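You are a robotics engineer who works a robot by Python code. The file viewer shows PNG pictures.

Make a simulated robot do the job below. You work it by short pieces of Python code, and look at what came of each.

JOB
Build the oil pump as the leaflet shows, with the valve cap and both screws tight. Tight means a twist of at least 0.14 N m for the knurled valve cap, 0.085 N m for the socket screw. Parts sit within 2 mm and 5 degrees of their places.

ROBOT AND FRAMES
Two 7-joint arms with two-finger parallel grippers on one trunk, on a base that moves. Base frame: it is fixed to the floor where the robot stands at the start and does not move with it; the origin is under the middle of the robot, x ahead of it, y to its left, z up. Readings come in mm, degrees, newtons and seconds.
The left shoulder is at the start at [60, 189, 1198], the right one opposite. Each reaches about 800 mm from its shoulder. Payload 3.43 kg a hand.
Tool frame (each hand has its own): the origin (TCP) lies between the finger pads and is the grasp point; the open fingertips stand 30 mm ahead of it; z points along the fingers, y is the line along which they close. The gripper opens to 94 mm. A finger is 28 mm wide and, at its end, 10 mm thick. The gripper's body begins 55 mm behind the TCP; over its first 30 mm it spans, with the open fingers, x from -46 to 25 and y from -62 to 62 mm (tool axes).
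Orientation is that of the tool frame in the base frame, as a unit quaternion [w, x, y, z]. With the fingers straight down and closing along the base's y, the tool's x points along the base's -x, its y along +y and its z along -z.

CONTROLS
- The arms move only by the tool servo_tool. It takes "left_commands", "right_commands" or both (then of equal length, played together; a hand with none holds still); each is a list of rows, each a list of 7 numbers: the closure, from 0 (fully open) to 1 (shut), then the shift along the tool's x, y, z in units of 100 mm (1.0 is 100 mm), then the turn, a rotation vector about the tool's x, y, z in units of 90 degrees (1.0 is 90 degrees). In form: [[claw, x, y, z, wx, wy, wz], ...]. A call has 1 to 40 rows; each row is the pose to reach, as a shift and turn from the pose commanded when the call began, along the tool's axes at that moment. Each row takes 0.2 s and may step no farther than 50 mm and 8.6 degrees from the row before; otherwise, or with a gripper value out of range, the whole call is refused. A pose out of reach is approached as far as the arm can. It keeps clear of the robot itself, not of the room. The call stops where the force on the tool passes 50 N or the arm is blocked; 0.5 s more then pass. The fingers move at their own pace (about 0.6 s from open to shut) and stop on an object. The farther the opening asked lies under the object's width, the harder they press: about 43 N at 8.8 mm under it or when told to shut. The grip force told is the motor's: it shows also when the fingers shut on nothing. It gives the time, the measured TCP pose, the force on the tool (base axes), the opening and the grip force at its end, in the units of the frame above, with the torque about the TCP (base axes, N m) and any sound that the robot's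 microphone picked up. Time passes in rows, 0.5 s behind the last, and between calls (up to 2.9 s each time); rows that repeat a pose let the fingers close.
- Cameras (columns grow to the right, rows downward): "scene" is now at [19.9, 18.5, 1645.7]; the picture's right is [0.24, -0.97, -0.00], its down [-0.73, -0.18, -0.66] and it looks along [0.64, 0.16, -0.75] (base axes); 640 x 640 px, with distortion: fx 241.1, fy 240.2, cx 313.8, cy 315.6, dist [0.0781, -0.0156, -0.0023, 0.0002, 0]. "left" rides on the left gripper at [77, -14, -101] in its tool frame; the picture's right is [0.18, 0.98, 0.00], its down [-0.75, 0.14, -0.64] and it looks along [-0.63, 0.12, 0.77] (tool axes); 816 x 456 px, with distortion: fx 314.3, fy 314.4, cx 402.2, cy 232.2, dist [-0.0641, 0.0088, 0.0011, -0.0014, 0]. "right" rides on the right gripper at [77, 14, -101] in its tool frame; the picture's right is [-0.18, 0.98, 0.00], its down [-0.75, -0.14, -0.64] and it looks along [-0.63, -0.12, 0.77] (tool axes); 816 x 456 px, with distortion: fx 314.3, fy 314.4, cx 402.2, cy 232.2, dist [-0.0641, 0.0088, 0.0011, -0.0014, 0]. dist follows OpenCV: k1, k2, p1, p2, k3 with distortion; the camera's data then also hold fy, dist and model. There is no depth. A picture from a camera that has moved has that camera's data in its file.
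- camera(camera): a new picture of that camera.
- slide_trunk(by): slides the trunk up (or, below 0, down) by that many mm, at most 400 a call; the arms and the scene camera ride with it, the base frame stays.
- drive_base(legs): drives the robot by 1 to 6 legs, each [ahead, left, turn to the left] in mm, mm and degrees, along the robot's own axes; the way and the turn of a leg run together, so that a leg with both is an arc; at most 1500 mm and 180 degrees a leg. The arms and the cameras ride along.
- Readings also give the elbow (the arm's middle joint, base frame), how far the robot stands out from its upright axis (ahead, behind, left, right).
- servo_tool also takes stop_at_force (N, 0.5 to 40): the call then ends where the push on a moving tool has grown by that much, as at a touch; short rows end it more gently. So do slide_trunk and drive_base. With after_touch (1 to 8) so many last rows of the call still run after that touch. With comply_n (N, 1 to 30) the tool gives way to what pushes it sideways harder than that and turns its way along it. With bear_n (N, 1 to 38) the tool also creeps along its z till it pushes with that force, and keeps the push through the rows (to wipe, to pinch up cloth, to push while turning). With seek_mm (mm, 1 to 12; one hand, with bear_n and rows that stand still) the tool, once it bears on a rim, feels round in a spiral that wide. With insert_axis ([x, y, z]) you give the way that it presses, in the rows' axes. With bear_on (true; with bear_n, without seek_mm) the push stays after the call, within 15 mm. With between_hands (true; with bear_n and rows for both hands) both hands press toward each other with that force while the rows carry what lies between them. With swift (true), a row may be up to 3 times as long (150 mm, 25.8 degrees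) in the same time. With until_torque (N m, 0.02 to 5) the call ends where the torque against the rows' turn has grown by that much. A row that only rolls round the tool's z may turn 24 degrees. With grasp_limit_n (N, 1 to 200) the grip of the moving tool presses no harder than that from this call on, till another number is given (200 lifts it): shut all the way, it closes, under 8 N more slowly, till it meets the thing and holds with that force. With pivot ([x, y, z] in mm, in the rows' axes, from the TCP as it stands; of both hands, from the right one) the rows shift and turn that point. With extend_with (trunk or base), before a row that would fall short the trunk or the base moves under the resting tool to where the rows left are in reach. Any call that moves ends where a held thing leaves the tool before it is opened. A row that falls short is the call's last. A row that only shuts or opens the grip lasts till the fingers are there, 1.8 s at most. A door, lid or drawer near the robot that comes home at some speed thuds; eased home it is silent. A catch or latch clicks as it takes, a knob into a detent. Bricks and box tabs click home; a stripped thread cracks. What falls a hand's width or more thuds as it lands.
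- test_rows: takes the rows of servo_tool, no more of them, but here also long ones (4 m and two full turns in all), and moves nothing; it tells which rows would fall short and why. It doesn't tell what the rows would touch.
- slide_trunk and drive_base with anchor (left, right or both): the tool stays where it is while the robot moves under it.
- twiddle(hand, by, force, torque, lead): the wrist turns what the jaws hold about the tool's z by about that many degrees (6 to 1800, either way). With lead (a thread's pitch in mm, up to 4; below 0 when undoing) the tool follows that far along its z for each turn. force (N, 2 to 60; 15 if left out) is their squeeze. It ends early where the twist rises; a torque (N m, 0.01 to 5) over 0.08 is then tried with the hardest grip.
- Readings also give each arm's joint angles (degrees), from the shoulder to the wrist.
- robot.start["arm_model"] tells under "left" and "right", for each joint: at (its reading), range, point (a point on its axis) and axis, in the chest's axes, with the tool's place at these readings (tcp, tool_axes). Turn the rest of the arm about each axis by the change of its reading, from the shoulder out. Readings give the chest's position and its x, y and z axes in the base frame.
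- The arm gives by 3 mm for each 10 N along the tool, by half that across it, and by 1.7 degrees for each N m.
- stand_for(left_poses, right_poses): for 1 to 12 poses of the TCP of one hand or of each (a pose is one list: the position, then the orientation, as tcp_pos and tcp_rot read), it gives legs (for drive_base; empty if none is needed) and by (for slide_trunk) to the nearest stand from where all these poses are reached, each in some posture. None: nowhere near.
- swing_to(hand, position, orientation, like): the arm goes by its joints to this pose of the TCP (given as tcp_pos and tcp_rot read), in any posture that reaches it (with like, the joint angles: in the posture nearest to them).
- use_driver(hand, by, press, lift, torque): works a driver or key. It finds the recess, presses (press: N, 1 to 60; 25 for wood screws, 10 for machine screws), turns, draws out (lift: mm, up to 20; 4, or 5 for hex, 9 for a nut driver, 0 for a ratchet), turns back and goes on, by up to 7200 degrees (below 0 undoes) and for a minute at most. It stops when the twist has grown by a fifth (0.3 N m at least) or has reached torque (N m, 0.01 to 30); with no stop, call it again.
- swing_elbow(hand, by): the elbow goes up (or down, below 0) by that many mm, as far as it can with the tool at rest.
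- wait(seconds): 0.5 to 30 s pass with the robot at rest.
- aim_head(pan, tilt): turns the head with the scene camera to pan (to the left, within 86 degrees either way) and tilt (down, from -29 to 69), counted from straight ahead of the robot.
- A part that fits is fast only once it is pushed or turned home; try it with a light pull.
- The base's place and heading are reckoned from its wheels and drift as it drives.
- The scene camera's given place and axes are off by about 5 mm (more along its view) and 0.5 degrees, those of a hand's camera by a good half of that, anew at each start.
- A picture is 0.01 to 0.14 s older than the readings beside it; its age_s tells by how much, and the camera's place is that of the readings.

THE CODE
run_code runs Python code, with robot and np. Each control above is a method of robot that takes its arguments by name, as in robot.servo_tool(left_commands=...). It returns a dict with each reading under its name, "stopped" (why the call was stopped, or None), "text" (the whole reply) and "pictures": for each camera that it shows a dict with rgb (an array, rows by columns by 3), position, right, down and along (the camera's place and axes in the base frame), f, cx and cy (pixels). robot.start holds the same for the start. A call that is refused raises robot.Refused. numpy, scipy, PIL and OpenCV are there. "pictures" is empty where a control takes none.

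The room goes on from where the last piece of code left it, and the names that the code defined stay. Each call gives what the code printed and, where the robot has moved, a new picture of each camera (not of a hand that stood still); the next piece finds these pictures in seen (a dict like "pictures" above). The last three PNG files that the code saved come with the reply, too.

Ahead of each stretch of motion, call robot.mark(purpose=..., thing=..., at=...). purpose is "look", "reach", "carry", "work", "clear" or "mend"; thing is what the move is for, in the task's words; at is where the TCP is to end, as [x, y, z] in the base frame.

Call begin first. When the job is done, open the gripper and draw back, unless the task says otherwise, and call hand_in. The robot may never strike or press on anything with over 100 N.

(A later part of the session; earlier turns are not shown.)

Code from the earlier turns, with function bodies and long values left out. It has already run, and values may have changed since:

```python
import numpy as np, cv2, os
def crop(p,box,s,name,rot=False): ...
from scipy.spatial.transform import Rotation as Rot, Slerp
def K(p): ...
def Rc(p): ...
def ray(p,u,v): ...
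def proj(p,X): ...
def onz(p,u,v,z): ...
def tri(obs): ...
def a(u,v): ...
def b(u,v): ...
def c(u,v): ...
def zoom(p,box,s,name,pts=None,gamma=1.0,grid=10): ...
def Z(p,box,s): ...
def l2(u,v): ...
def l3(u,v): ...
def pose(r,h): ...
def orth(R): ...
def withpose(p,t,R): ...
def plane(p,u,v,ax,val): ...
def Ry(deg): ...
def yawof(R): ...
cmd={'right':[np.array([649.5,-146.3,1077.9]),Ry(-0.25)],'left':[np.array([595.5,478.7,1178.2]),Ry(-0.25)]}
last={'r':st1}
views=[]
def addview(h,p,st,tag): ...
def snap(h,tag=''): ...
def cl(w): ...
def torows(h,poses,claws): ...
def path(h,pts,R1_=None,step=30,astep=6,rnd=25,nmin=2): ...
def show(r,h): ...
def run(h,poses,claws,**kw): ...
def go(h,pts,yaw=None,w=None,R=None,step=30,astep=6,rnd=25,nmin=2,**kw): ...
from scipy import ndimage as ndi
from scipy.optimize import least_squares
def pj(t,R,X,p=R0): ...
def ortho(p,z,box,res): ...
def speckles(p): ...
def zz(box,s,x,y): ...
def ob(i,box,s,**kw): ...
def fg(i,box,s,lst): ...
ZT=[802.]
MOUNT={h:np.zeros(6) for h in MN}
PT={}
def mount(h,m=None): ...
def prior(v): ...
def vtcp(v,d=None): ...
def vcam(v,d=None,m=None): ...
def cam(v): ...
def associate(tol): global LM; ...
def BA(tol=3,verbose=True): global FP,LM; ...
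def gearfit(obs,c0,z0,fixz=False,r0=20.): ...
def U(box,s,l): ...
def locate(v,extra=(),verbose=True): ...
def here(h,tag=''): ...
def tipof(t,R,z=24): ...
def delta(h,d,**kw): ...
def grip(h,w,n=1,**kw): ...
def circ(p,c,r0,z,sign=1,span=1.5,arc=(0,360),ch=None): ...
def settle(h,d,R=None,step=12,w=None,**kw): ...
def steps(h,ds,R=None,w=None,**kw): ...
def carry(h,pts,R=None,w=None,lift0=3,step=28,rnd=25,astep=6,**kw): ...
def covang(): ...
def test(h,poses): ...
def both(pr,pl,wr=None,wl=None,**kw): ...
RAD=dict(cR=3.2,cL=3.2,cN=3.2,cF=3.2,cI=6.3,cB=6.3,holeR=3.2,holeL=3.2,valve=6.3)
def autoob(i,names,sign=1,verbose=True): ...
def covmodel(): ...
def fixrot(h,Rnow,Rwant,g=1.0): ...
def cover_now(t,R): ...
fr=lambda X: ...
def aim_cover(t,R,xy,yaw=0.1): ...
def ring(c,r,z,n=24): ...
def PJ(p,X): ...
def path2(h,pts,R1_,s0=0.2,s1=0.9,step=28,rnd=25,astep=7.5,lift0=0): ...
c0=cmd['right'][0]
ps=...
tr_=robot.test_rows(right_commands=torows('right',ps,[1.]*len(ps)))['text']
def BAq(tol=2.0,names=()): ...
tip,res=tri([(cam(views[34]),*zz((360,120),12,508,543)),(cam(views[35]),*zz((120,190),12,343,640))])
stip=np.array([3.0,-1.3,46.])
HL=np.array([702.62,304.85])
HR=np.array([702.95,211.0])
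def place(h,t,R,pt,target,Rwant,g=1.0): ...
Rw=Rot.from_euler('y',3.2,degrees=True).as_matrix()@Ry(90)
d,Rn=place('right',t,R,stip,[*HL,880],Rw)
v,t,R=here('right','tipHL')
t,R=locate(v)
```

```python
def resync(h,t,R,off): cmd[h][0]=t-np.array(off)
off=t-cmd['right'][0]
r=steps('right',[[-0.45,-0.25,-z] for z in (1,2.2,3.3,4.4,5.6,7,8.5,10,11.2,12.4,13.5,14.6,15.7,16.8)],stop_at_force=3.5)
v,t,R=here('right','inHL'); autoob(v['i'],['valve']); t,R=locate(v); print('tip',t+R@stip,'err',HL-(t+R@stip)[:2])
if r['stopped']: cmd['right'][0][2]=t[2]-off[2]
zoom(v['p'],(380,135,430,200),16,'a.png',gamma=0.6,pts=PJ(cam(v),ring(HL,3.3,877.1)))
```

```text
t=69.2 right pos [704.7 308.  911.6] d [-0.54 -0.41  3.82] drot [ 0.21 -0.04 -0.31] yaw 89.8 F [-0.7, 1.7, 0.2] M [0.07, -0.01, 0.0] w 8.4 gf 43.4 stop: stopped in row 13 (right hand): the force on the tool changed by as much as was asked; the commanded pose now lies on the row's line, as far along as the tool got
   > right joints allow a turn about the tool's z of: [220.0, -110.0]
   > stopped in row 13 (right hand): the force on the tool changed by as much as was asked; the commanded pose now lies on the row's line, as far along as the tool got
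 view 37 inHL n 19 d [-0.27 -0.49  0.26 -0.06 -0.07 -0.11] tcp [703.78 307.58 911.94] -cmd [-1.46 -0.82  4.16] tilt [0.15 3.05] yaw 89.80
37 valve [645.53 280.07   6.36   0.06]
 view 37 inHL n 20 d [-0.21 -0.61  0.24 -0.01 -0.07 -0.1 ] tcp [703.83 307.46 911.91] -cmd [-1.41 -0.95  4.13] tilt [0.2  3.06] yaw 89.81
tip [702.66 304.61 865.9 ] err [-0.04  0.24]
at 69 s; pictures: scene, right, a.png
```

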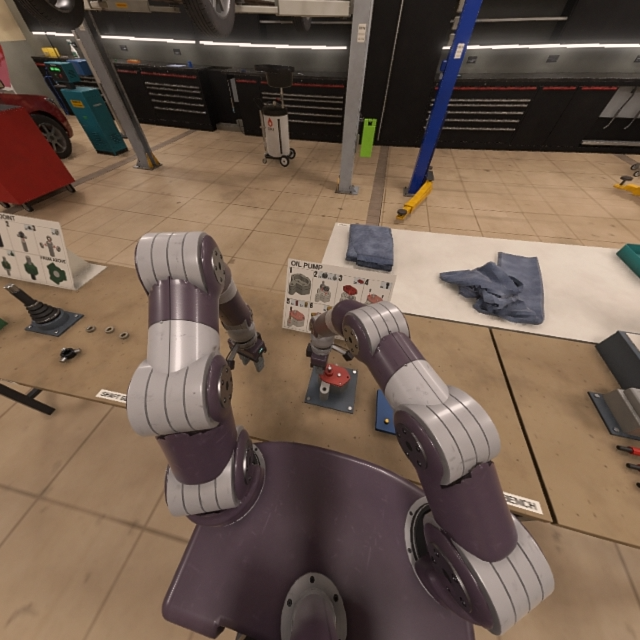

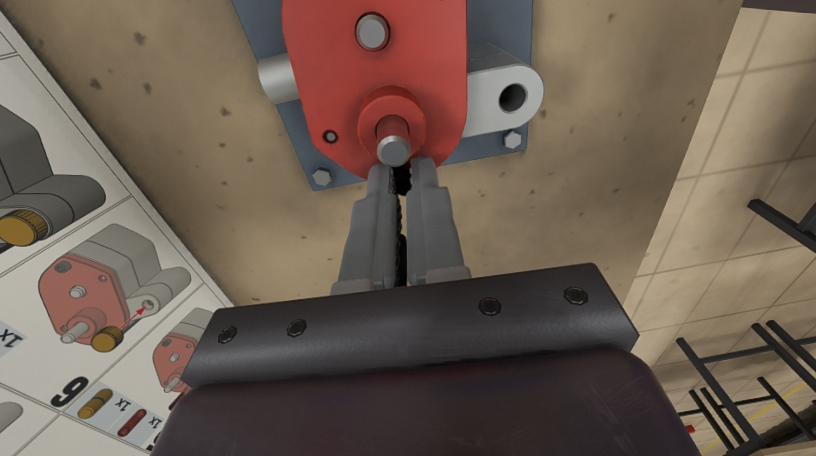

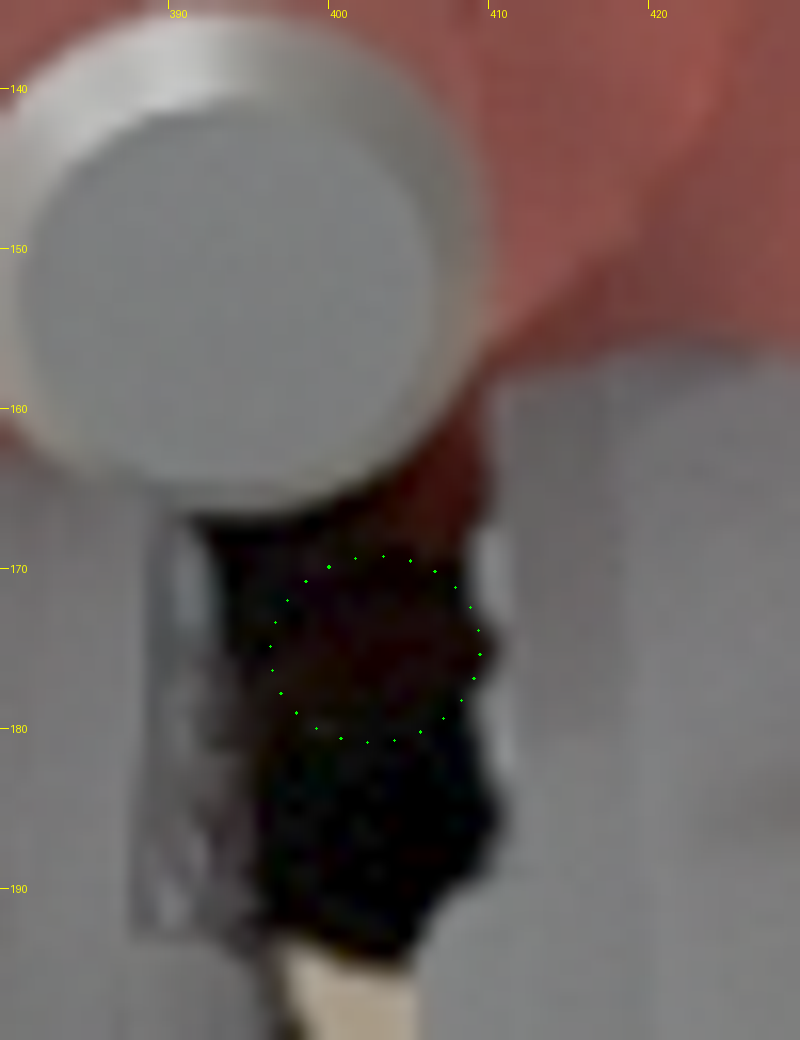

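```python
robot.mark(purpose="clear",thing="first socket screw",at=[705,308,960])
r=grip('right',20)
robot.mark(purpose="reach",thing="second socket screw",at=[609,-92,855])
c0=cmd['right'][0]
ps=path2('right',[[c0[0]+2,c0[1]+1,968],[625,-50,950],[610.7,-90.9,905],[610.7,-90.9,870]],Ry(0),0.18,0.8,step=32,rnd=22)
r=run('right',ps,[cl(20)]*len(ps)); print(r['right_joint angles'])
v,t,R=here('right','overs2'); print(tipof(t,R,26),PT['s2'])
zoom(v['p'],(360,120,450,200),12,'a.png',gamma=0.6,pts=PJ(cam(v),ring(PT['s2'],4.75,831)))
vl,_,_=here('left','sideHL2'); zoom(vl['p'],(120,190,210,280),12,'b.png',gamma=0.6,pts=PJ(cam(vl),ring(HL,4.75,888)))
```

```text
t=69.8 right pos [703.9 307.9 911.3] d [-1.34 -0.51  1.61] drot [ 0.21 -0.04 -0.31] yaw 89.8 F [1.0, 0.0, -0.2] M [0.0, 0.05, 0.0] w 20.4 gf 0.1 stop: None
   > right joints allow a turn about the tool's z of: [220.0, -110.0]
t=75.1 right pos [609.4 -92.  872.3] d [-1.3 -1.1  2.3] drot [0.   0.23 0.  ] yaw 0.0 F [-0.3, 0.5, -0.1] M [-0.02, 0.04, -0.02] w 20.4 gf 0.0 stop: None
   > right joints allow a turn about the tool's z of: [360.0, -310.0]
[23.0, 29.7, 43.4, 102.1, -0.7, 4.9, -22.6]
 view 38 overs2 n 22 d [-0.62 -0.7  -0.07 -0.03 -0.06 -0.09] tcp [608.77 -92.17 872.46] -cmd [-1.93 -1.27  2.46] tilt [-0.02  0.19] yaw -0.07
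[608.68 -92.17 846.46] [608.53 -91.74 831.11]
 view 39 sideHL2 n 55 d [ 0.03  0.46 -0.    0.08 -0.04 -0.04] tcp [636.7  509.75 980.28] -cmd [-3.3  -0.25  0.28] tilt [-0.    0.21] yaw -15.01
at 75 s; pictures: scene, right, a.png, b.png
```

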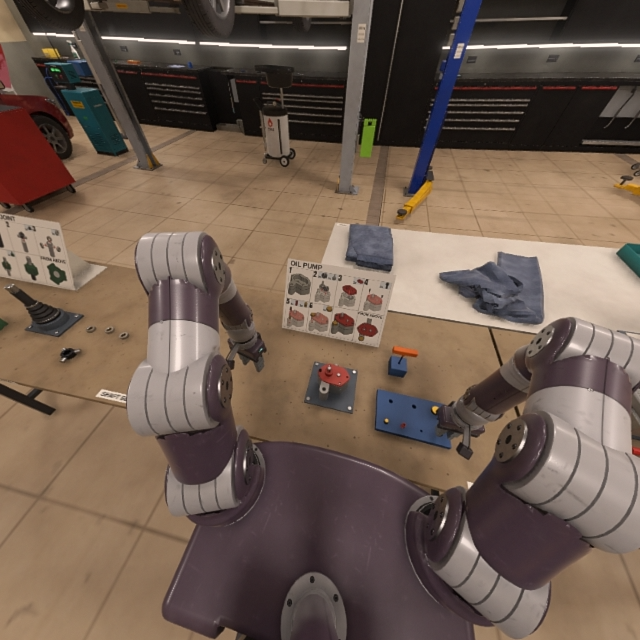

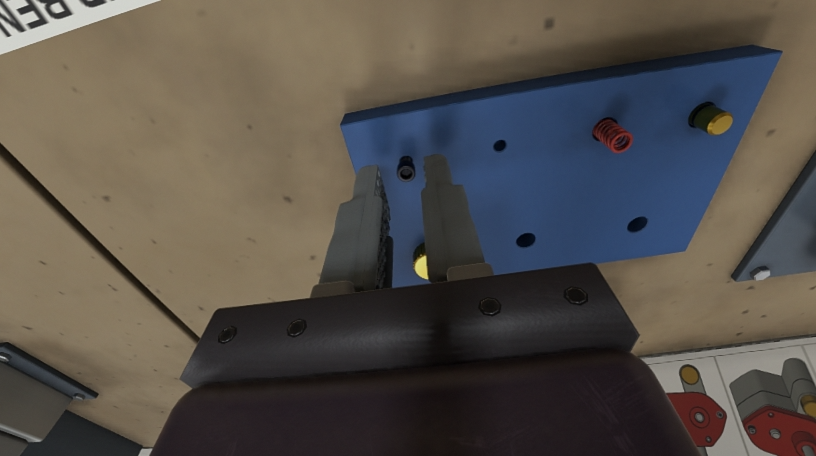

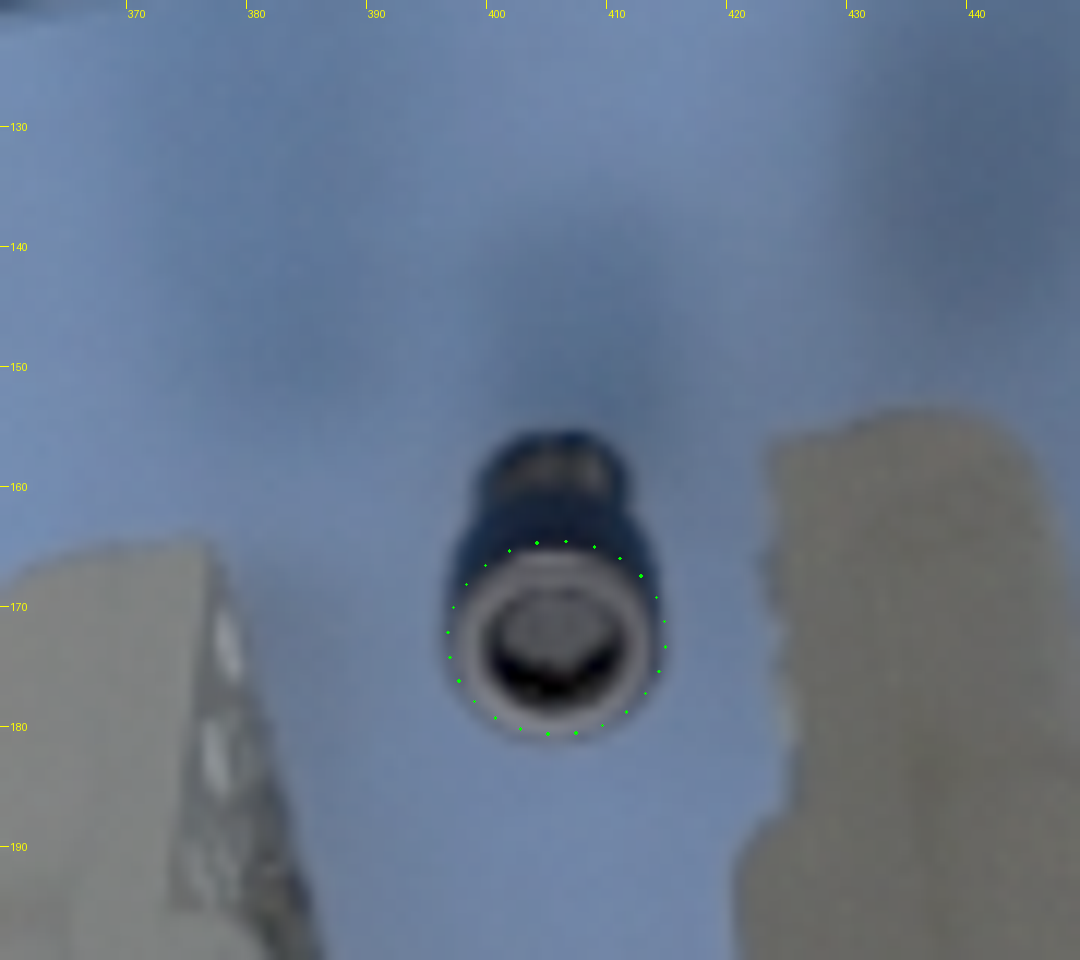

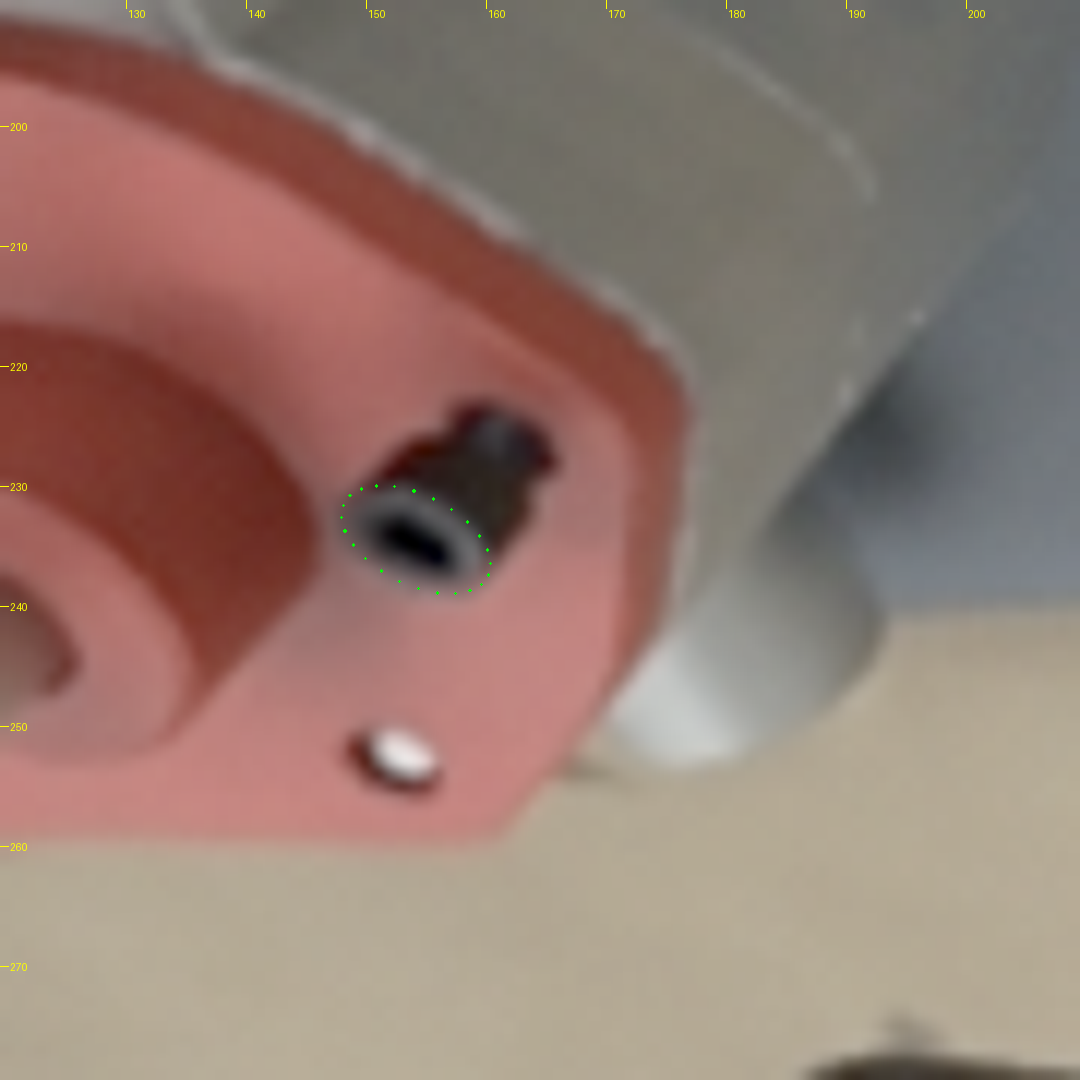

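```python
S=np.array([608.7,-91.85]); e=S-tipof(t,R,26)[:2]
r=settle('right',[e[0],e[1]*0.5,854.5-t[2]],step=12)
v,t,R=here('right','ats2'); print(tipof(t,R,26))
ok=abs(tipof(t,R,26)[1]-S[1])<1.0 and abs(r['right_ft_force'][2])<3
if ok:
    r=grip('right',0); v,t,R=here('right','grips2'); gv=v
    hd=R.T@(np.r_[S,831]-t); print(hd,R.T@(np.r_[S,809]-t))
    zoom(v['p'],(380,150,430,205),16,'c.png',gamma=0.6,pts=PJ(cam(v),ring(S,4.75,831)))
if ok and 7.5<r['right_grip_width']<10:
    robot.mark(purpose="carry",thing="second socket screw",at=[703,211,912])
    c0=cmd['right'][0]
    ps=path2('right',[c0+[0,0,60],[704.7,211.9,965],[704.7,211.9,932]],Ry(0),step=30,rnd=25,lift0=3)
    r=run('right',ps,[1.]*len(ps))
    v,t,R=here('right','overHR'); autoob(v['i'],['valve']); t,R=locate(v); vl,_,_=here('left','sideHR')
    ax=[t+R@np.array([hd[0],0,z]) for z in (24,30,40,46)]
    zoom(v['p'],(380,135,430,205),16,'a.png',gamma=0.6,pts=PJ(cam(v),np.vstack([ax,ring(ax[-1],2.8,ax[-1][2]+.5),ring(HR,3.3,877.1)])))
    zoom(vl['p'],(35,215,95,270),14,'b.png',gamma=0.6,pts=PJ(cam(vl),np.vstack([ax,ring(ax[-1],2.8,ax[-1][2]+.5),ring(HR,3.3,877.1)])))
```

```text
t=76.1 right pos [608.1 -91.7 854.8] d [-2.62 -0.96  2.76] drot [0.   0.23 0.  ] yaw 0.0 F [0.4, 0.5, 1.0] M [0.0, 0.02, 0.03] w 20.4 gf 0.1 stop: None
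   > right joints allow a turn about the tool's z of: [360.0, -310.0]
 view 40 ats2 n 21 d [-0.11  0.8   0.29 -0.   -0.03 -0.05] tcp [607.55 -90.98 855.05] -cmd [-3.16 -0.24  3.02] tilt [-0.02  0.18] yaw -0.07
[607.47 -90.99 829.05]
t=76.7 right pos [607.1 -90.9 854.9] d [-3.62 -0.16  2.86] drot [0.   0.23 0.  ] yaw 0.0 F [0.3, -0.3, -0.3] M [-0.01, 0.06, -0.03] w 8.3 gf 42.8 stop: None
   > right joints allow a turn about the tool's z of: [360.0, -310.0]
 view 41 grips2 n 20 d [ 0.65 -0.18 -0.28 -0.01  0.02 -0.01] tcp [607.49 -90.6  855.22] -cmd [-3.23  0.13  3.18] tilt [-0.    0.24] yaw -0.06
[-1.31 -1.24 24.21] [-1.41 -1.24 46.21]
t=81.9 right pos [702.5 212.2 933.9] d [-2.2  0.3  1.9] drot [-0.11  0.23 -0.  ] yaw -0.0 F [-0.5, -0.9, 0.3] M [-0.05, 0.0, -0.03] w 8.3 gf 42.7 stop: None
   > right joints allow a turn about the tool's z of: [140.0, -190.0]
 view 42 overHR n 41 d [-0.76  0.5  -0.26  0.07 -0.04 -0.06] tcp [702.48 211.51 933.79] -cmd [-2.22 -0.39  1.79] tilt [-0.03  0.19] yaw -0.06
42 valve [645.74 279.69   6.36   0.06]
 view 42 overHR n 42 d [-0.79  0.55 -0.28  0.06 -0.05 -0.06] tcp [702.45 211.56 933.77] -cmd [-2.25 -0.34  1.77] tilt [-0.03  0.19] yaw -0.07
 view 43 sideHR n 55 d [-0.51 -0.6  -0.51  0.   -0.01 -0.03] tcp [636.69 510.83 979.99] -cmd [-3.31  0.83 -0.01] tilt [-0.07  0.21] yaw -15.02
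at 82 s; pictures: scene, right, c.png, a.png, b.png
```

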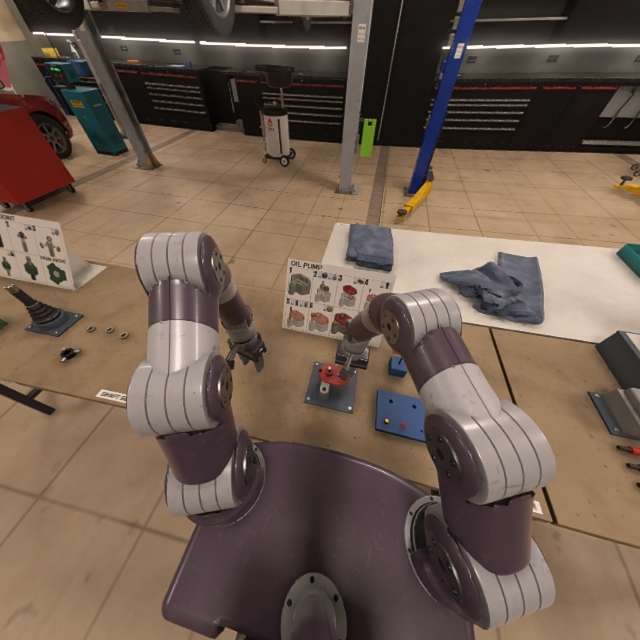

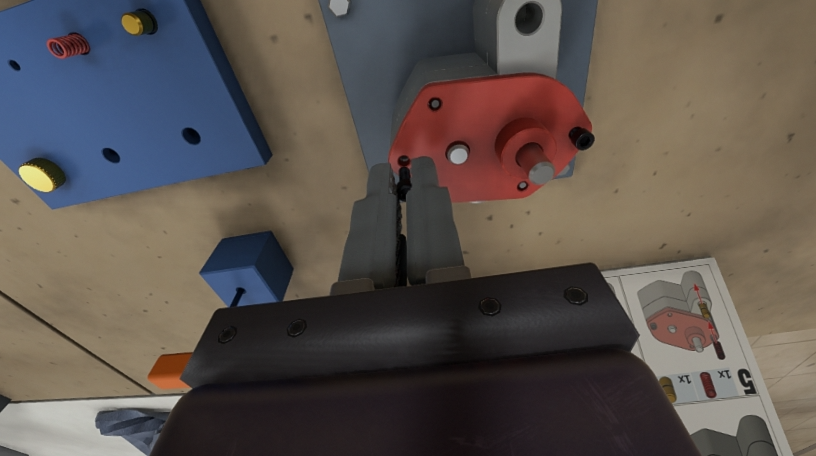

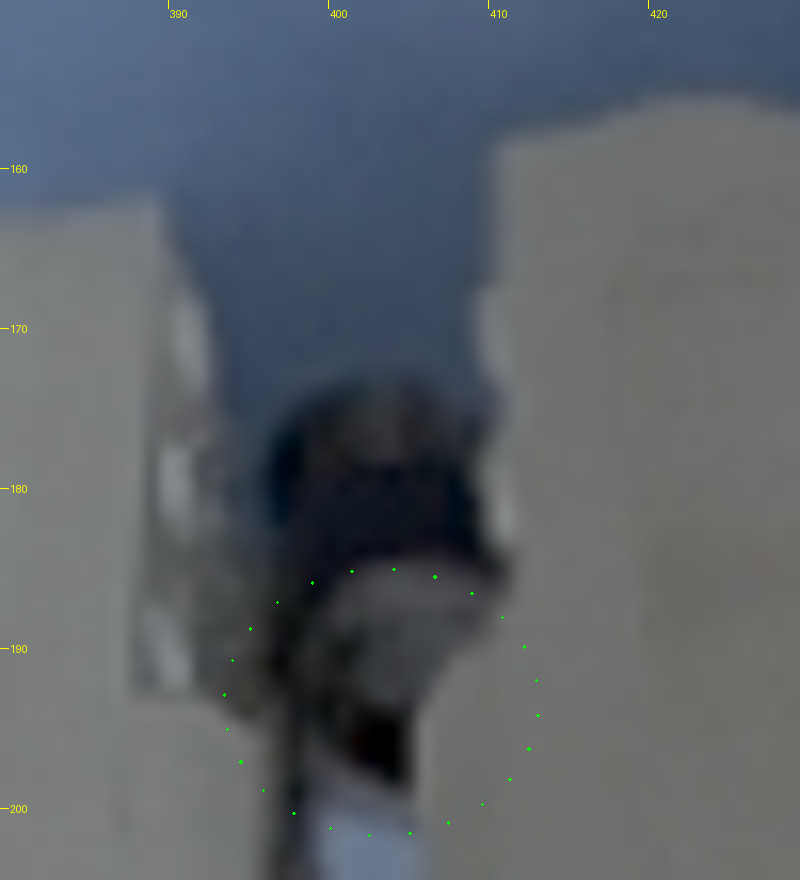

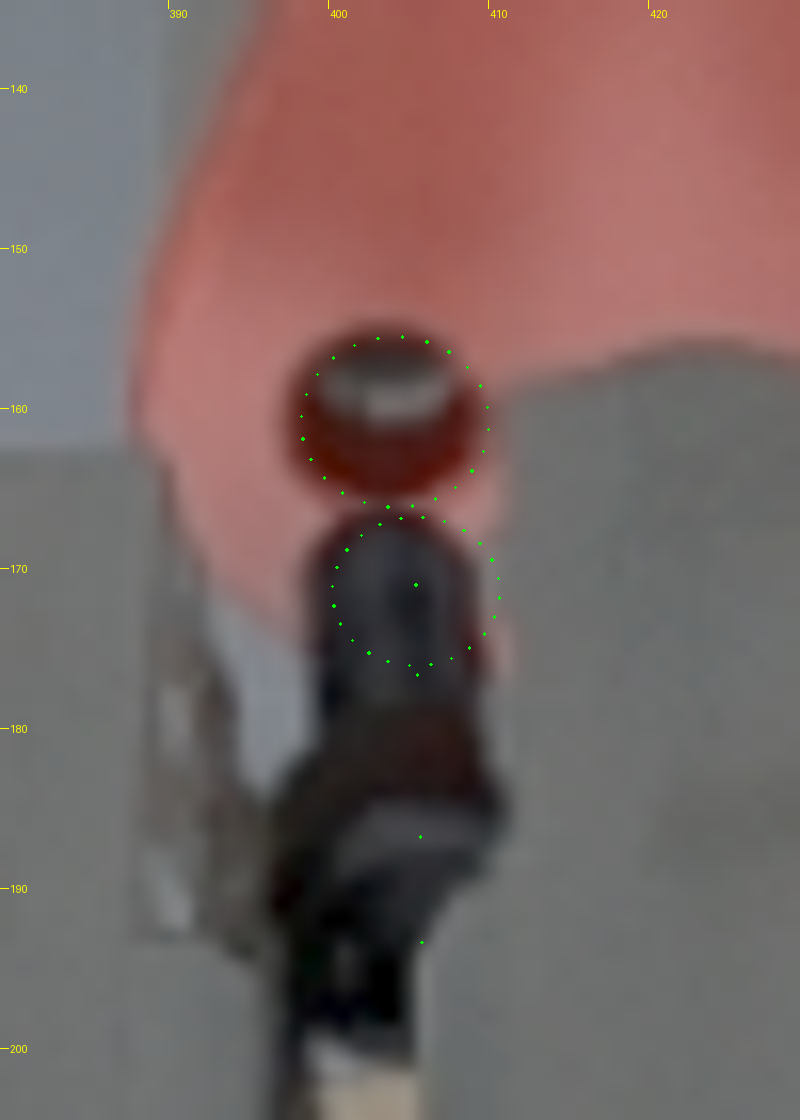

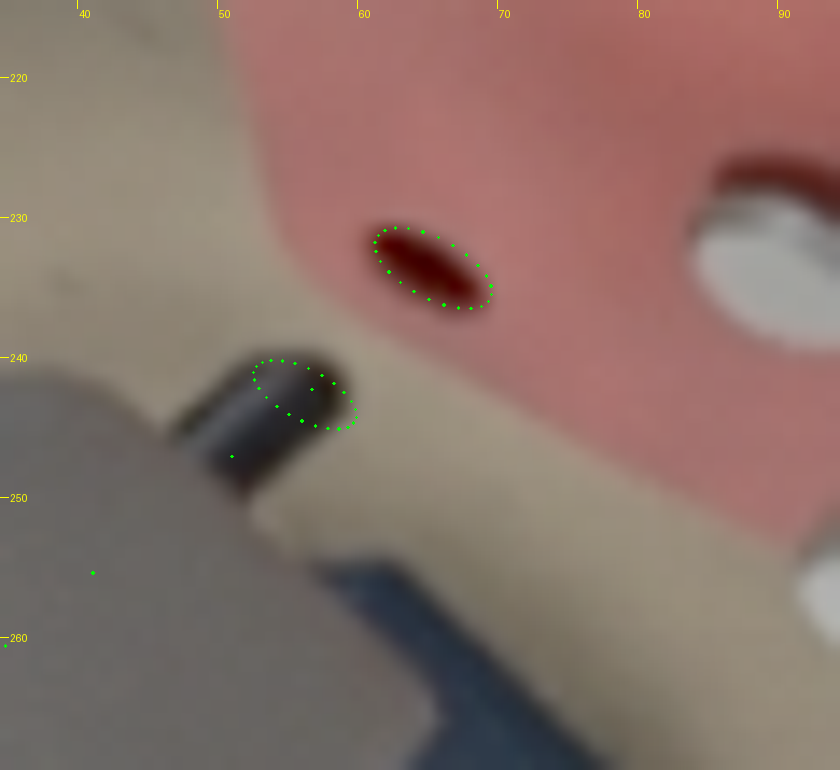

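```python
stip=np.array([-1.1,-0.75,46.]); HR=np.array([702.65,210.65])
d,Rn=place('right',t,R,stip,[*HR,880],Rot.from_euler('x',1.7,degrees=True).as_matrix()@Ry(0))
r=settle('right',d,R=Rn,step=8)
v,t,R=here('right','tipHR'); autoob(v['i'],['valve']); t,R=locate(v); e=HR-(t+R@stip)[:2]; print('tip',t+R@stip,'err',e)
zoom(v['p'],(380,135,430,200),16,'a.png',gamma=0.6,pts=PJ(cam(v),ring(HR,3.3,877.1)))
if np.linalg.norm(e)<0.8:
    off=t-cmd['right'][0]; z0=(t+R@stip)[2]
    r=steps('right',[[e[0],e[1],z-z0] for z in (879.2,878.2,877.2,876.2,875,873.5,871.8,870,868.6,867.4,866.3,865.2,864.1)],stop_at_force=3.5)
    v,t,R=here('right','inHR'); autoob(v['i'],['valve']); t,R=locate(v); print('tip',t+R@stip,'err',HR-(t+R@stip)[:2])
    if r['stopped']: cmd['right'][0][2]=t[2]-off[2]
    zoom(v['p'],(380,135,430,200),16,'b.png',gamma=0.6,pts=PJ(cam(v),ring(HR,3.3,877.1)))
```

```text
t=82.6 right pos [703.4 208.7 925.7] d [-0.4  -1.68  1.47] drot [-0.24  0.07 -0.06] yaw -0.0 F [0.0, 0.2, -0.7] M [0.0, 0.0, -0.05] w 8.3 gf 42.6 stop: None
   > right joints allow a turn about the tool's z of: [150.0, -190.0]
 view 44 tipHR n 40 d [-0.92  0.39  0.37 -0.05 -0.03 -0.12] tcp [701.71 209.61 926.31] -cmd [-2.08 -0.77  2.08] tilt [ 1.46 -0.19] yaw -0.15
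44 valve [645.48 279.71   6.44   0.13]
 view 44 tipHR n 41 d [-0.86  0.43  0.4  -0.05 -0.01 -0.12] tcp [701.77 209.64 926.34] -cmd [-2.02 -0.73  2.11] tilt [ 1.46 -0.17] yaw -0.16
tip [703.01 210.06 880.34] err [-0.36  0.59]
t=85.8 right pos [702.1 211.  912.2] d [-1.34  0.04  4.21] drot [-0.13 -0.04 -0.07] yaw -0.0 F [-0.4, 2.1, 0.3] M [0.07, 0.0, 0.01] w 8.3 gf 43.6 stop: stopped in row 13 (right hand): the force on the tool changed by as much as was asked; the commanded pose now lies on the row's line, as far along as the tool got
   > right joints allow a turn about the tool's z of: [150.0, -190.0]
   > stopped in row 13 (right hand): the force on the tool changed by as much as was asked; the commanded pose now lies on the row's line, as far along as the tool got
 view 45 inHR n 41 d [-0.19 -0.41 -0.02  0.07 -0.   -0.04] tcp [701.51 210.29 912.37] -cmd [-1.93 -0.68  4.38] tilt [ 1.6  -0.24] yaw -0.13
45 valve [645.68 279.74   6.33   0.05]
 view 45 inHR n 42 d [-0.2  -0.37 -0.02  0.07 -0.   -0.05] tcp [701.5  210.32 912.37] -cmd [-1.94 -0.64  4.38] tilt [ 1.6  -0.24] yaw -0.13
tip [702.8  210.85 866.37] err [-0.15 -0.2 ]
at 86 s; pictures: scene, right, a.png, b.png
```

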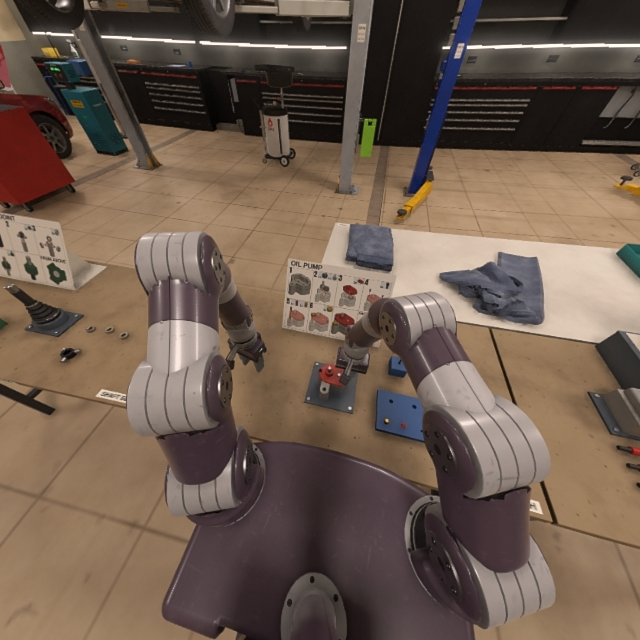

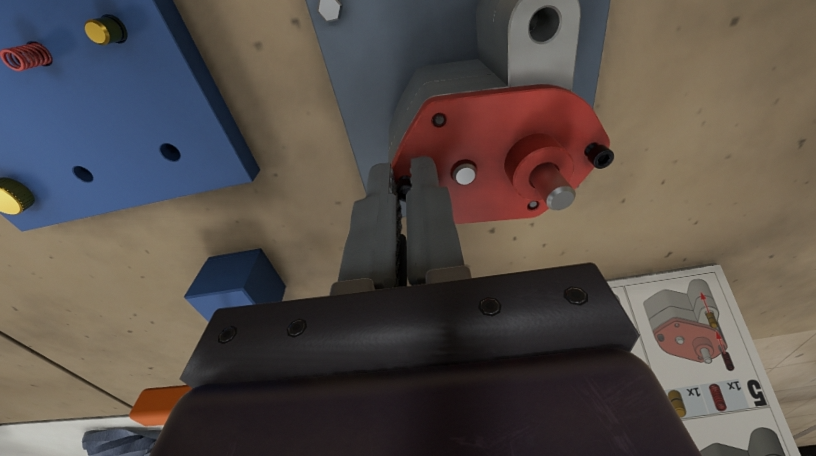

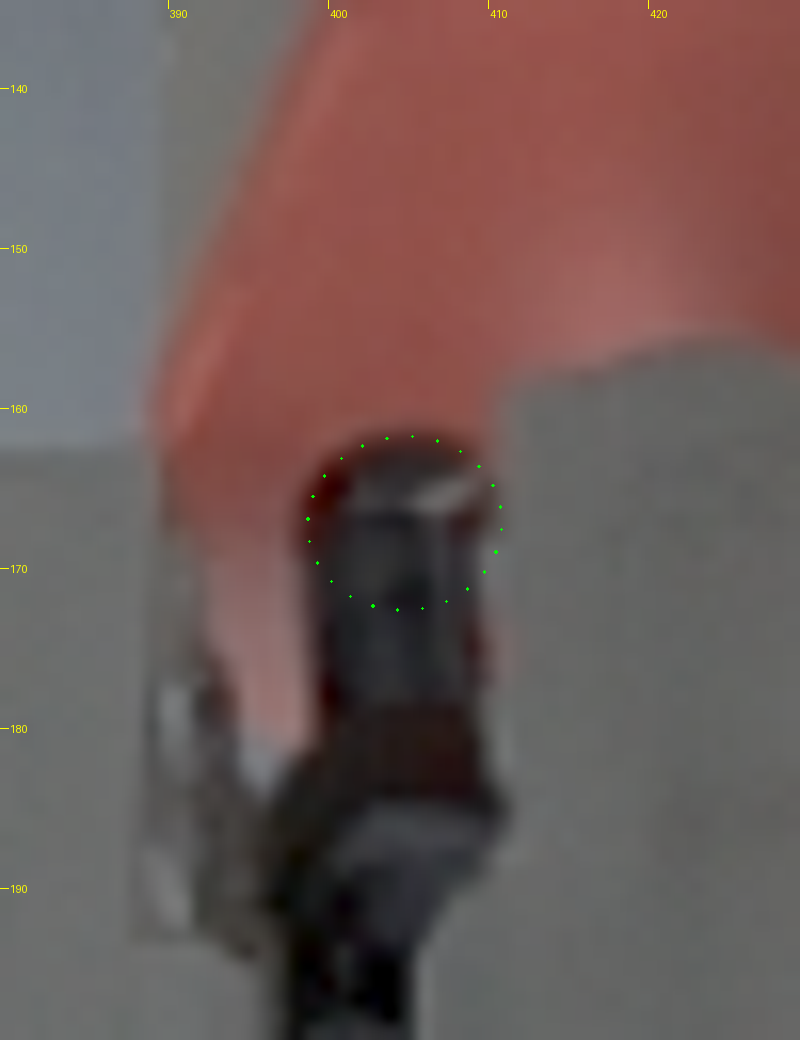

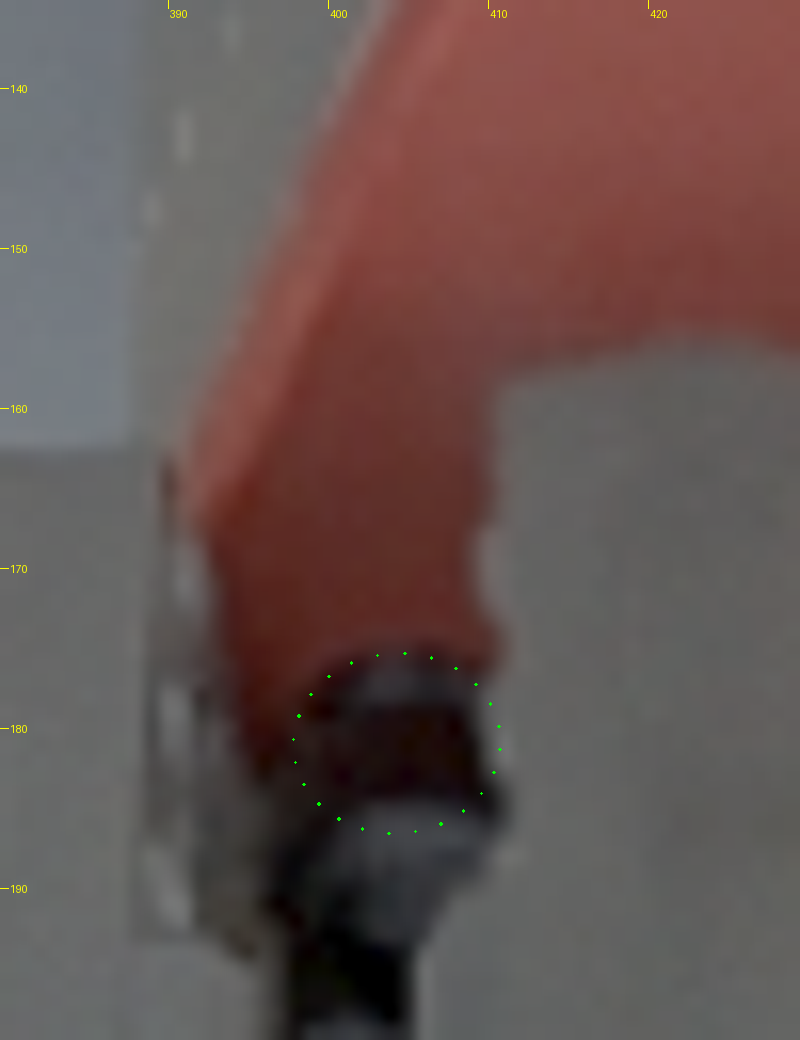

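```python
zoom(views[18]['p'],(60,240,250,420),6,'a.png',gamma=0.8)
zoom(views[1]['p'],(10,125,145,215),9,'b.png',gamma=0.8)
zoom(views[20]['p'],(80,250,200,370),9,'c.png',gamma=0.8)
```

```text
at 86 s; pictures: a.png, b.png, c.png
```

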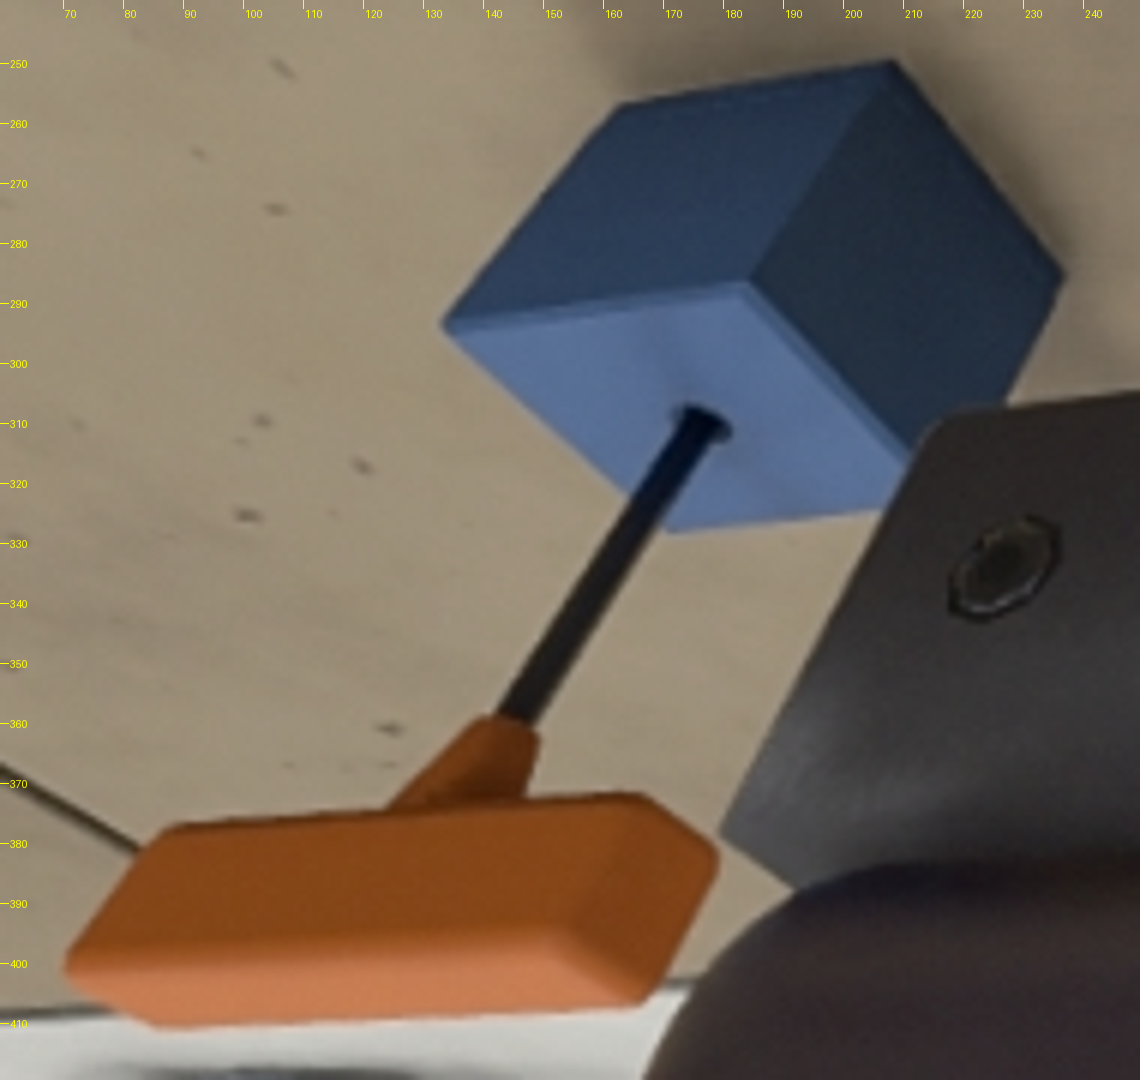

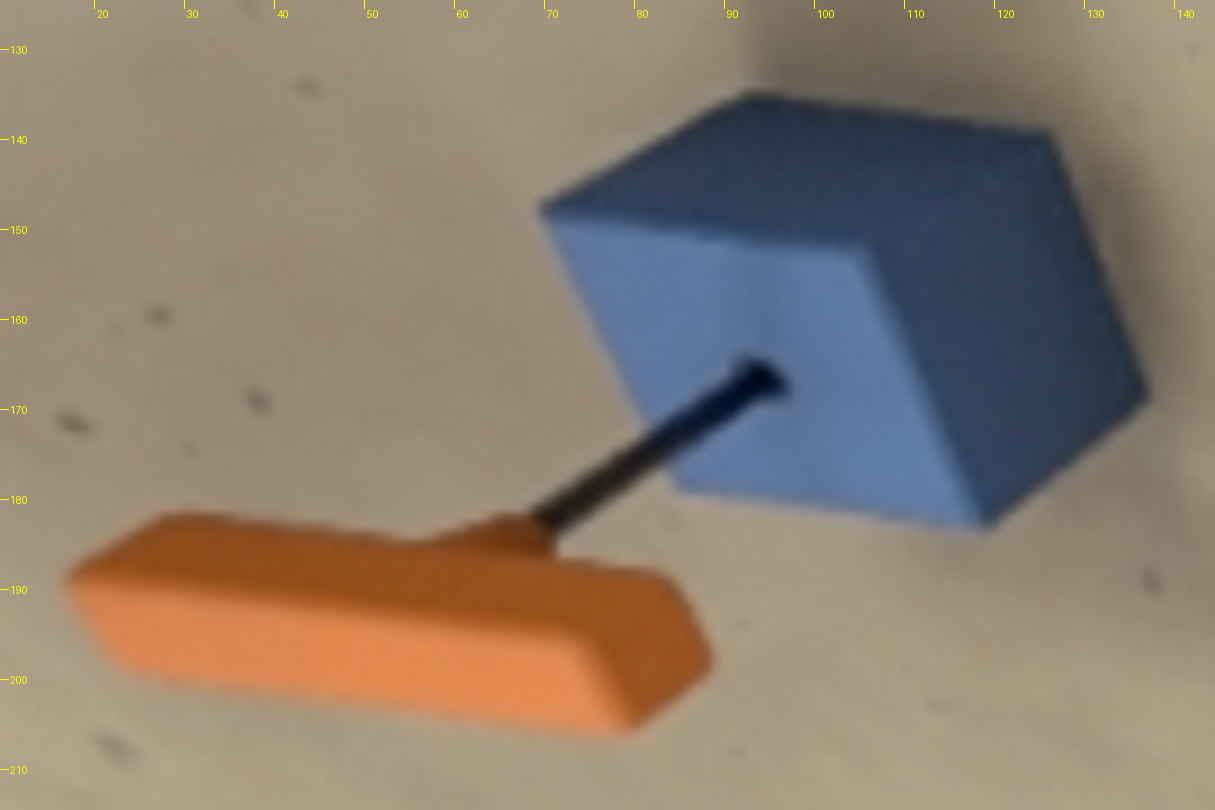

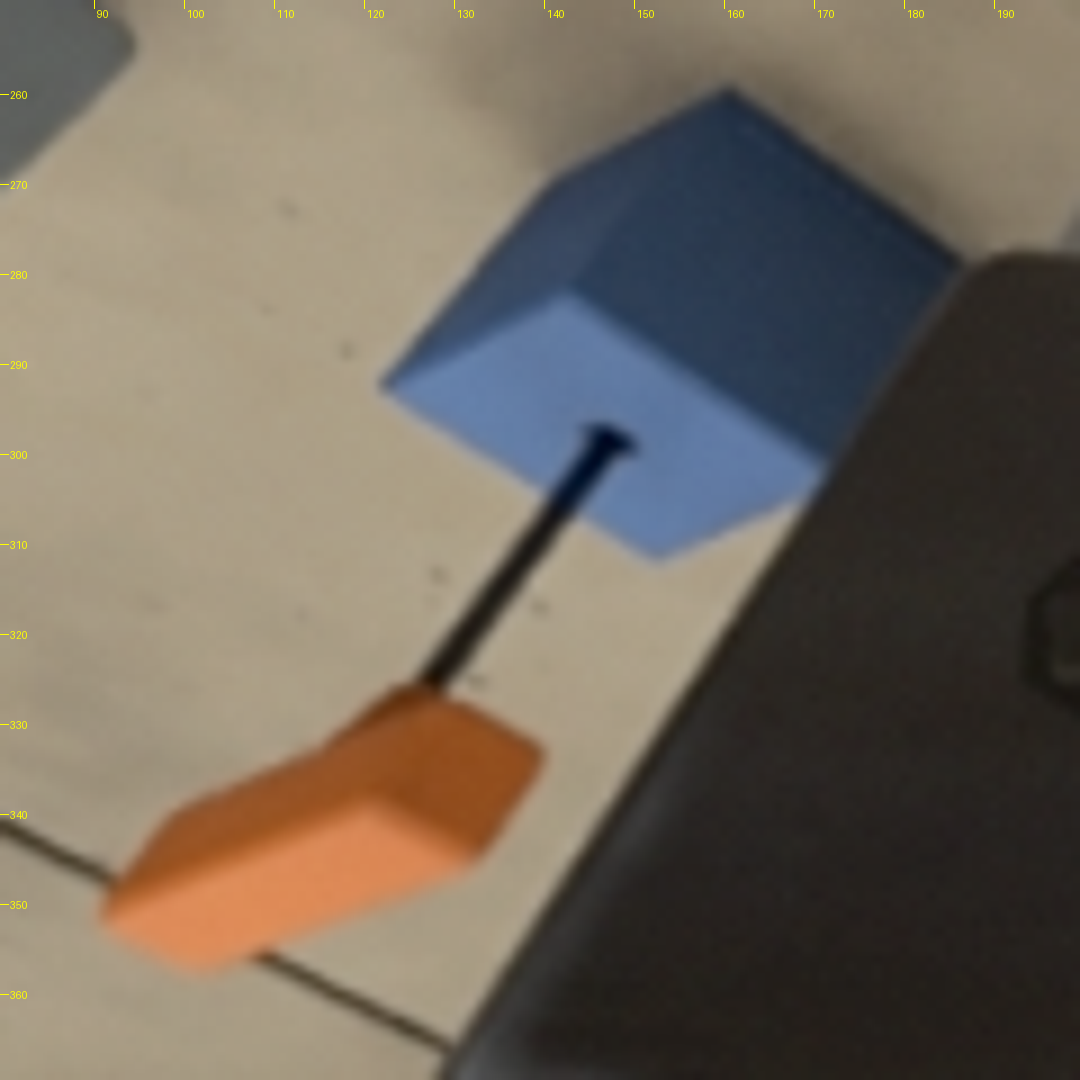

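```python
ob(18,(60,240),6,keyhole=(702,423)); ob(1,(10,125),9,keyhole=(760,376)); ob(20,(80,250),9,keyhole=(609,440))
BAq(2,['keyhole'])
def und(p,uv): return cv2.undistortPointsIter(np.array(uv,float).reshape(-1,1,2),K(p),np.array(p['dist'],float),None,None,(3,100,1e-9))[:,0]
def orange(p,box,s=4):
    im=cv2.resize(p['rgb'][box[1]:box[3],box[0]:box[2]].astype(np.float32),None,fx=s,fy=s,interpolation=cv2.INTER_CUBIC)
    m=(im[...,0]-im[...,1])>40; lab,n=ndi.label(m); m=lab==(np.argmax(np.bincount(lab.ravel())[1:])+1)
    c_=max(cv2.findContours(m.astype(np.uint8),cv2.RETR_EXTERNAL,cv2.CHAIN_APPROX_NONE)[0],key=len)[:,0]
    return und(p,(c_+.5)/s-.5+box[:2])
sph=Rot.random(300,random_state=0).apply([1,0,0])
dirs=np.c_[np.cos(np.radians(np.arange(0,360,4))),np.sin(np.radians(np.arange(0,360,4)))]
def handle_pts(x):
    c_,hs,rv,rr=x[:3],x[3:6],x[6:9],x[9]
    cor=np.array([[i,j,k] for i in(-1,1) for j in(-1,1) for k in(-1,1)])*(hs-rr)
    Pp=np.vstack([(cor[:,None]+rr*sph[None]).reshape(-1,3),ring([0,0],x[11],-x[10])])
    return c_+Rot.from_rotvec(np.radians(rv)).apply(Pp)
sil=[(cam(views[i]),orange(views[i]['p'],bx)) for i,bx in[(18,(60,340,200,420)),(1,(10,170,100,215)),(20,(80,315,150,370)),(17,(90,315,205,385))]]
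def fh(x):
    W=handle_pts(x); out=[]
    for p,n in sil:
        c_=(W-p['position'])@Rc(p); m=c_[:,:2]/c_[:,2:]; out.append(((m@dirs.T).max(0)-(n@dirs.T).max(0))*314)
    return np.concatenate(out)
sh=least_squares(fh,[822,35,935,10,40,10,0,0,0,3,25,5],loss='soft_l1',f_scale=.5); print(sh.x,np.std(sh.fun))
KC=sh.x[:3]
test('right',[([703,211,990],Ry(0)),([KC[0],KC[1],1010],Ry(90)),([KC[0],KC[1],950],Ry(90)),([KC[0],KC[1],1050],Ry(90)),([703,211,1050],Ry(90)),([703,305,1050],Ry(90))])
test('right',[([703,211,990],Ry(0)),([KC[0],KC[1],1010],Ry(-90)),([KC[0],KC[1],950],Ry(-90))])
```

```text
table 799.65 mR [-1.01 -0.38 -4.21  0.02  0.01 -0.  ] {'keyhole': array([817.74,  33.66, 849.95])}
[818.21  33.   927.    10.25  40.28  10.71   0.1    0.32   1.14   4.47  25.02   3.  ] 0.7248194829800908
every row is in reach
every row is in reach
at 86 s; pictures: scene
```

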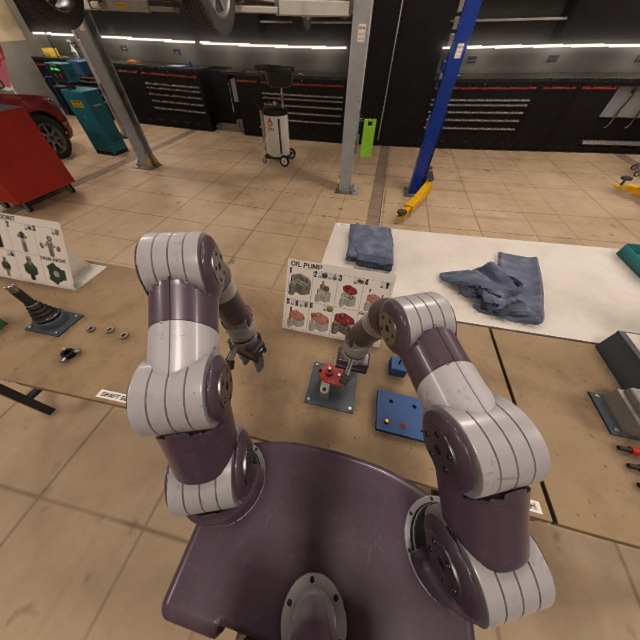

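```python
robot.mark(purpose="clear",thing="second socket screw",at=[703,211,960])
r=grip('right',20)
robot.mark(purpose="reach",thing="hex key",at=[818,33,919])
c0=cmd['right'][0]
ps=path2('right',[[c0[0],c0[1]-1,985],[820.2,34.2,1012],[820.2,34.2,975]],Ry(91),0.12,0.92,step=30,rnd=30)
r=run('right',ps,[cl(20)]*3+[cl(42)]*(len(ps)-3)); print(r['right_joint angles'])
v,t,R=here('right','overkey'); print(tipof(t,R,0),KC)
zoom(v['p'],(330,70,480,290),5,'a.png',gamma=0.8,pts=PJ(cam(v),np.vstack([KC+Rot.from_rotvec(np.radians(sh.x[6:9])).apply(np.array([[i,j,10] for i in(-7,7) for j in(-37,0,37)])),PT['keyhole']])))
```

```text
t=86.3 right pos [701.3 210.2 912.3] d [-2.14 -0.76  2.04] drot [-0.13 -0.04 -0.3 ] yaw -0.2 F [-0.4, -0.7, 0.4] M [0.0, 0.0, 0.0] w 20.1 gf 0.1 stop: None
   > right joints allow a turn about the tool's z of: [150.0, -190.0]
t=90.2 right pos [819.9  31.5 977. ] d [-0.3 -2.7  2. ] drot [ 0.08  0.24 -0.03] yaw 91.0 F [0.1, -0.1, -0.8] M [-0.01, 0.02, 0.01] w 42.5 gf 0.0 stop: None
   > right joints allow a turn about the tool's z of: [260.0, -80.0]
[-1.1, 43.4, 20.3, 71.1, 0.1, 45.5, -90.3]
 view 46 overkey n 15 d [-0.31  0.34 -0.26  0.11  0.08  0.  ] tcp [818.3   32.35 976.89] -cmd [-1.9  -1.85  1.89] tilt [0.15 0.37] yaw 90.94
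[818.3   32.35 976.89] [818.21  33.   927.  ]
at 90 s; pictures: scene, right, a.png
```

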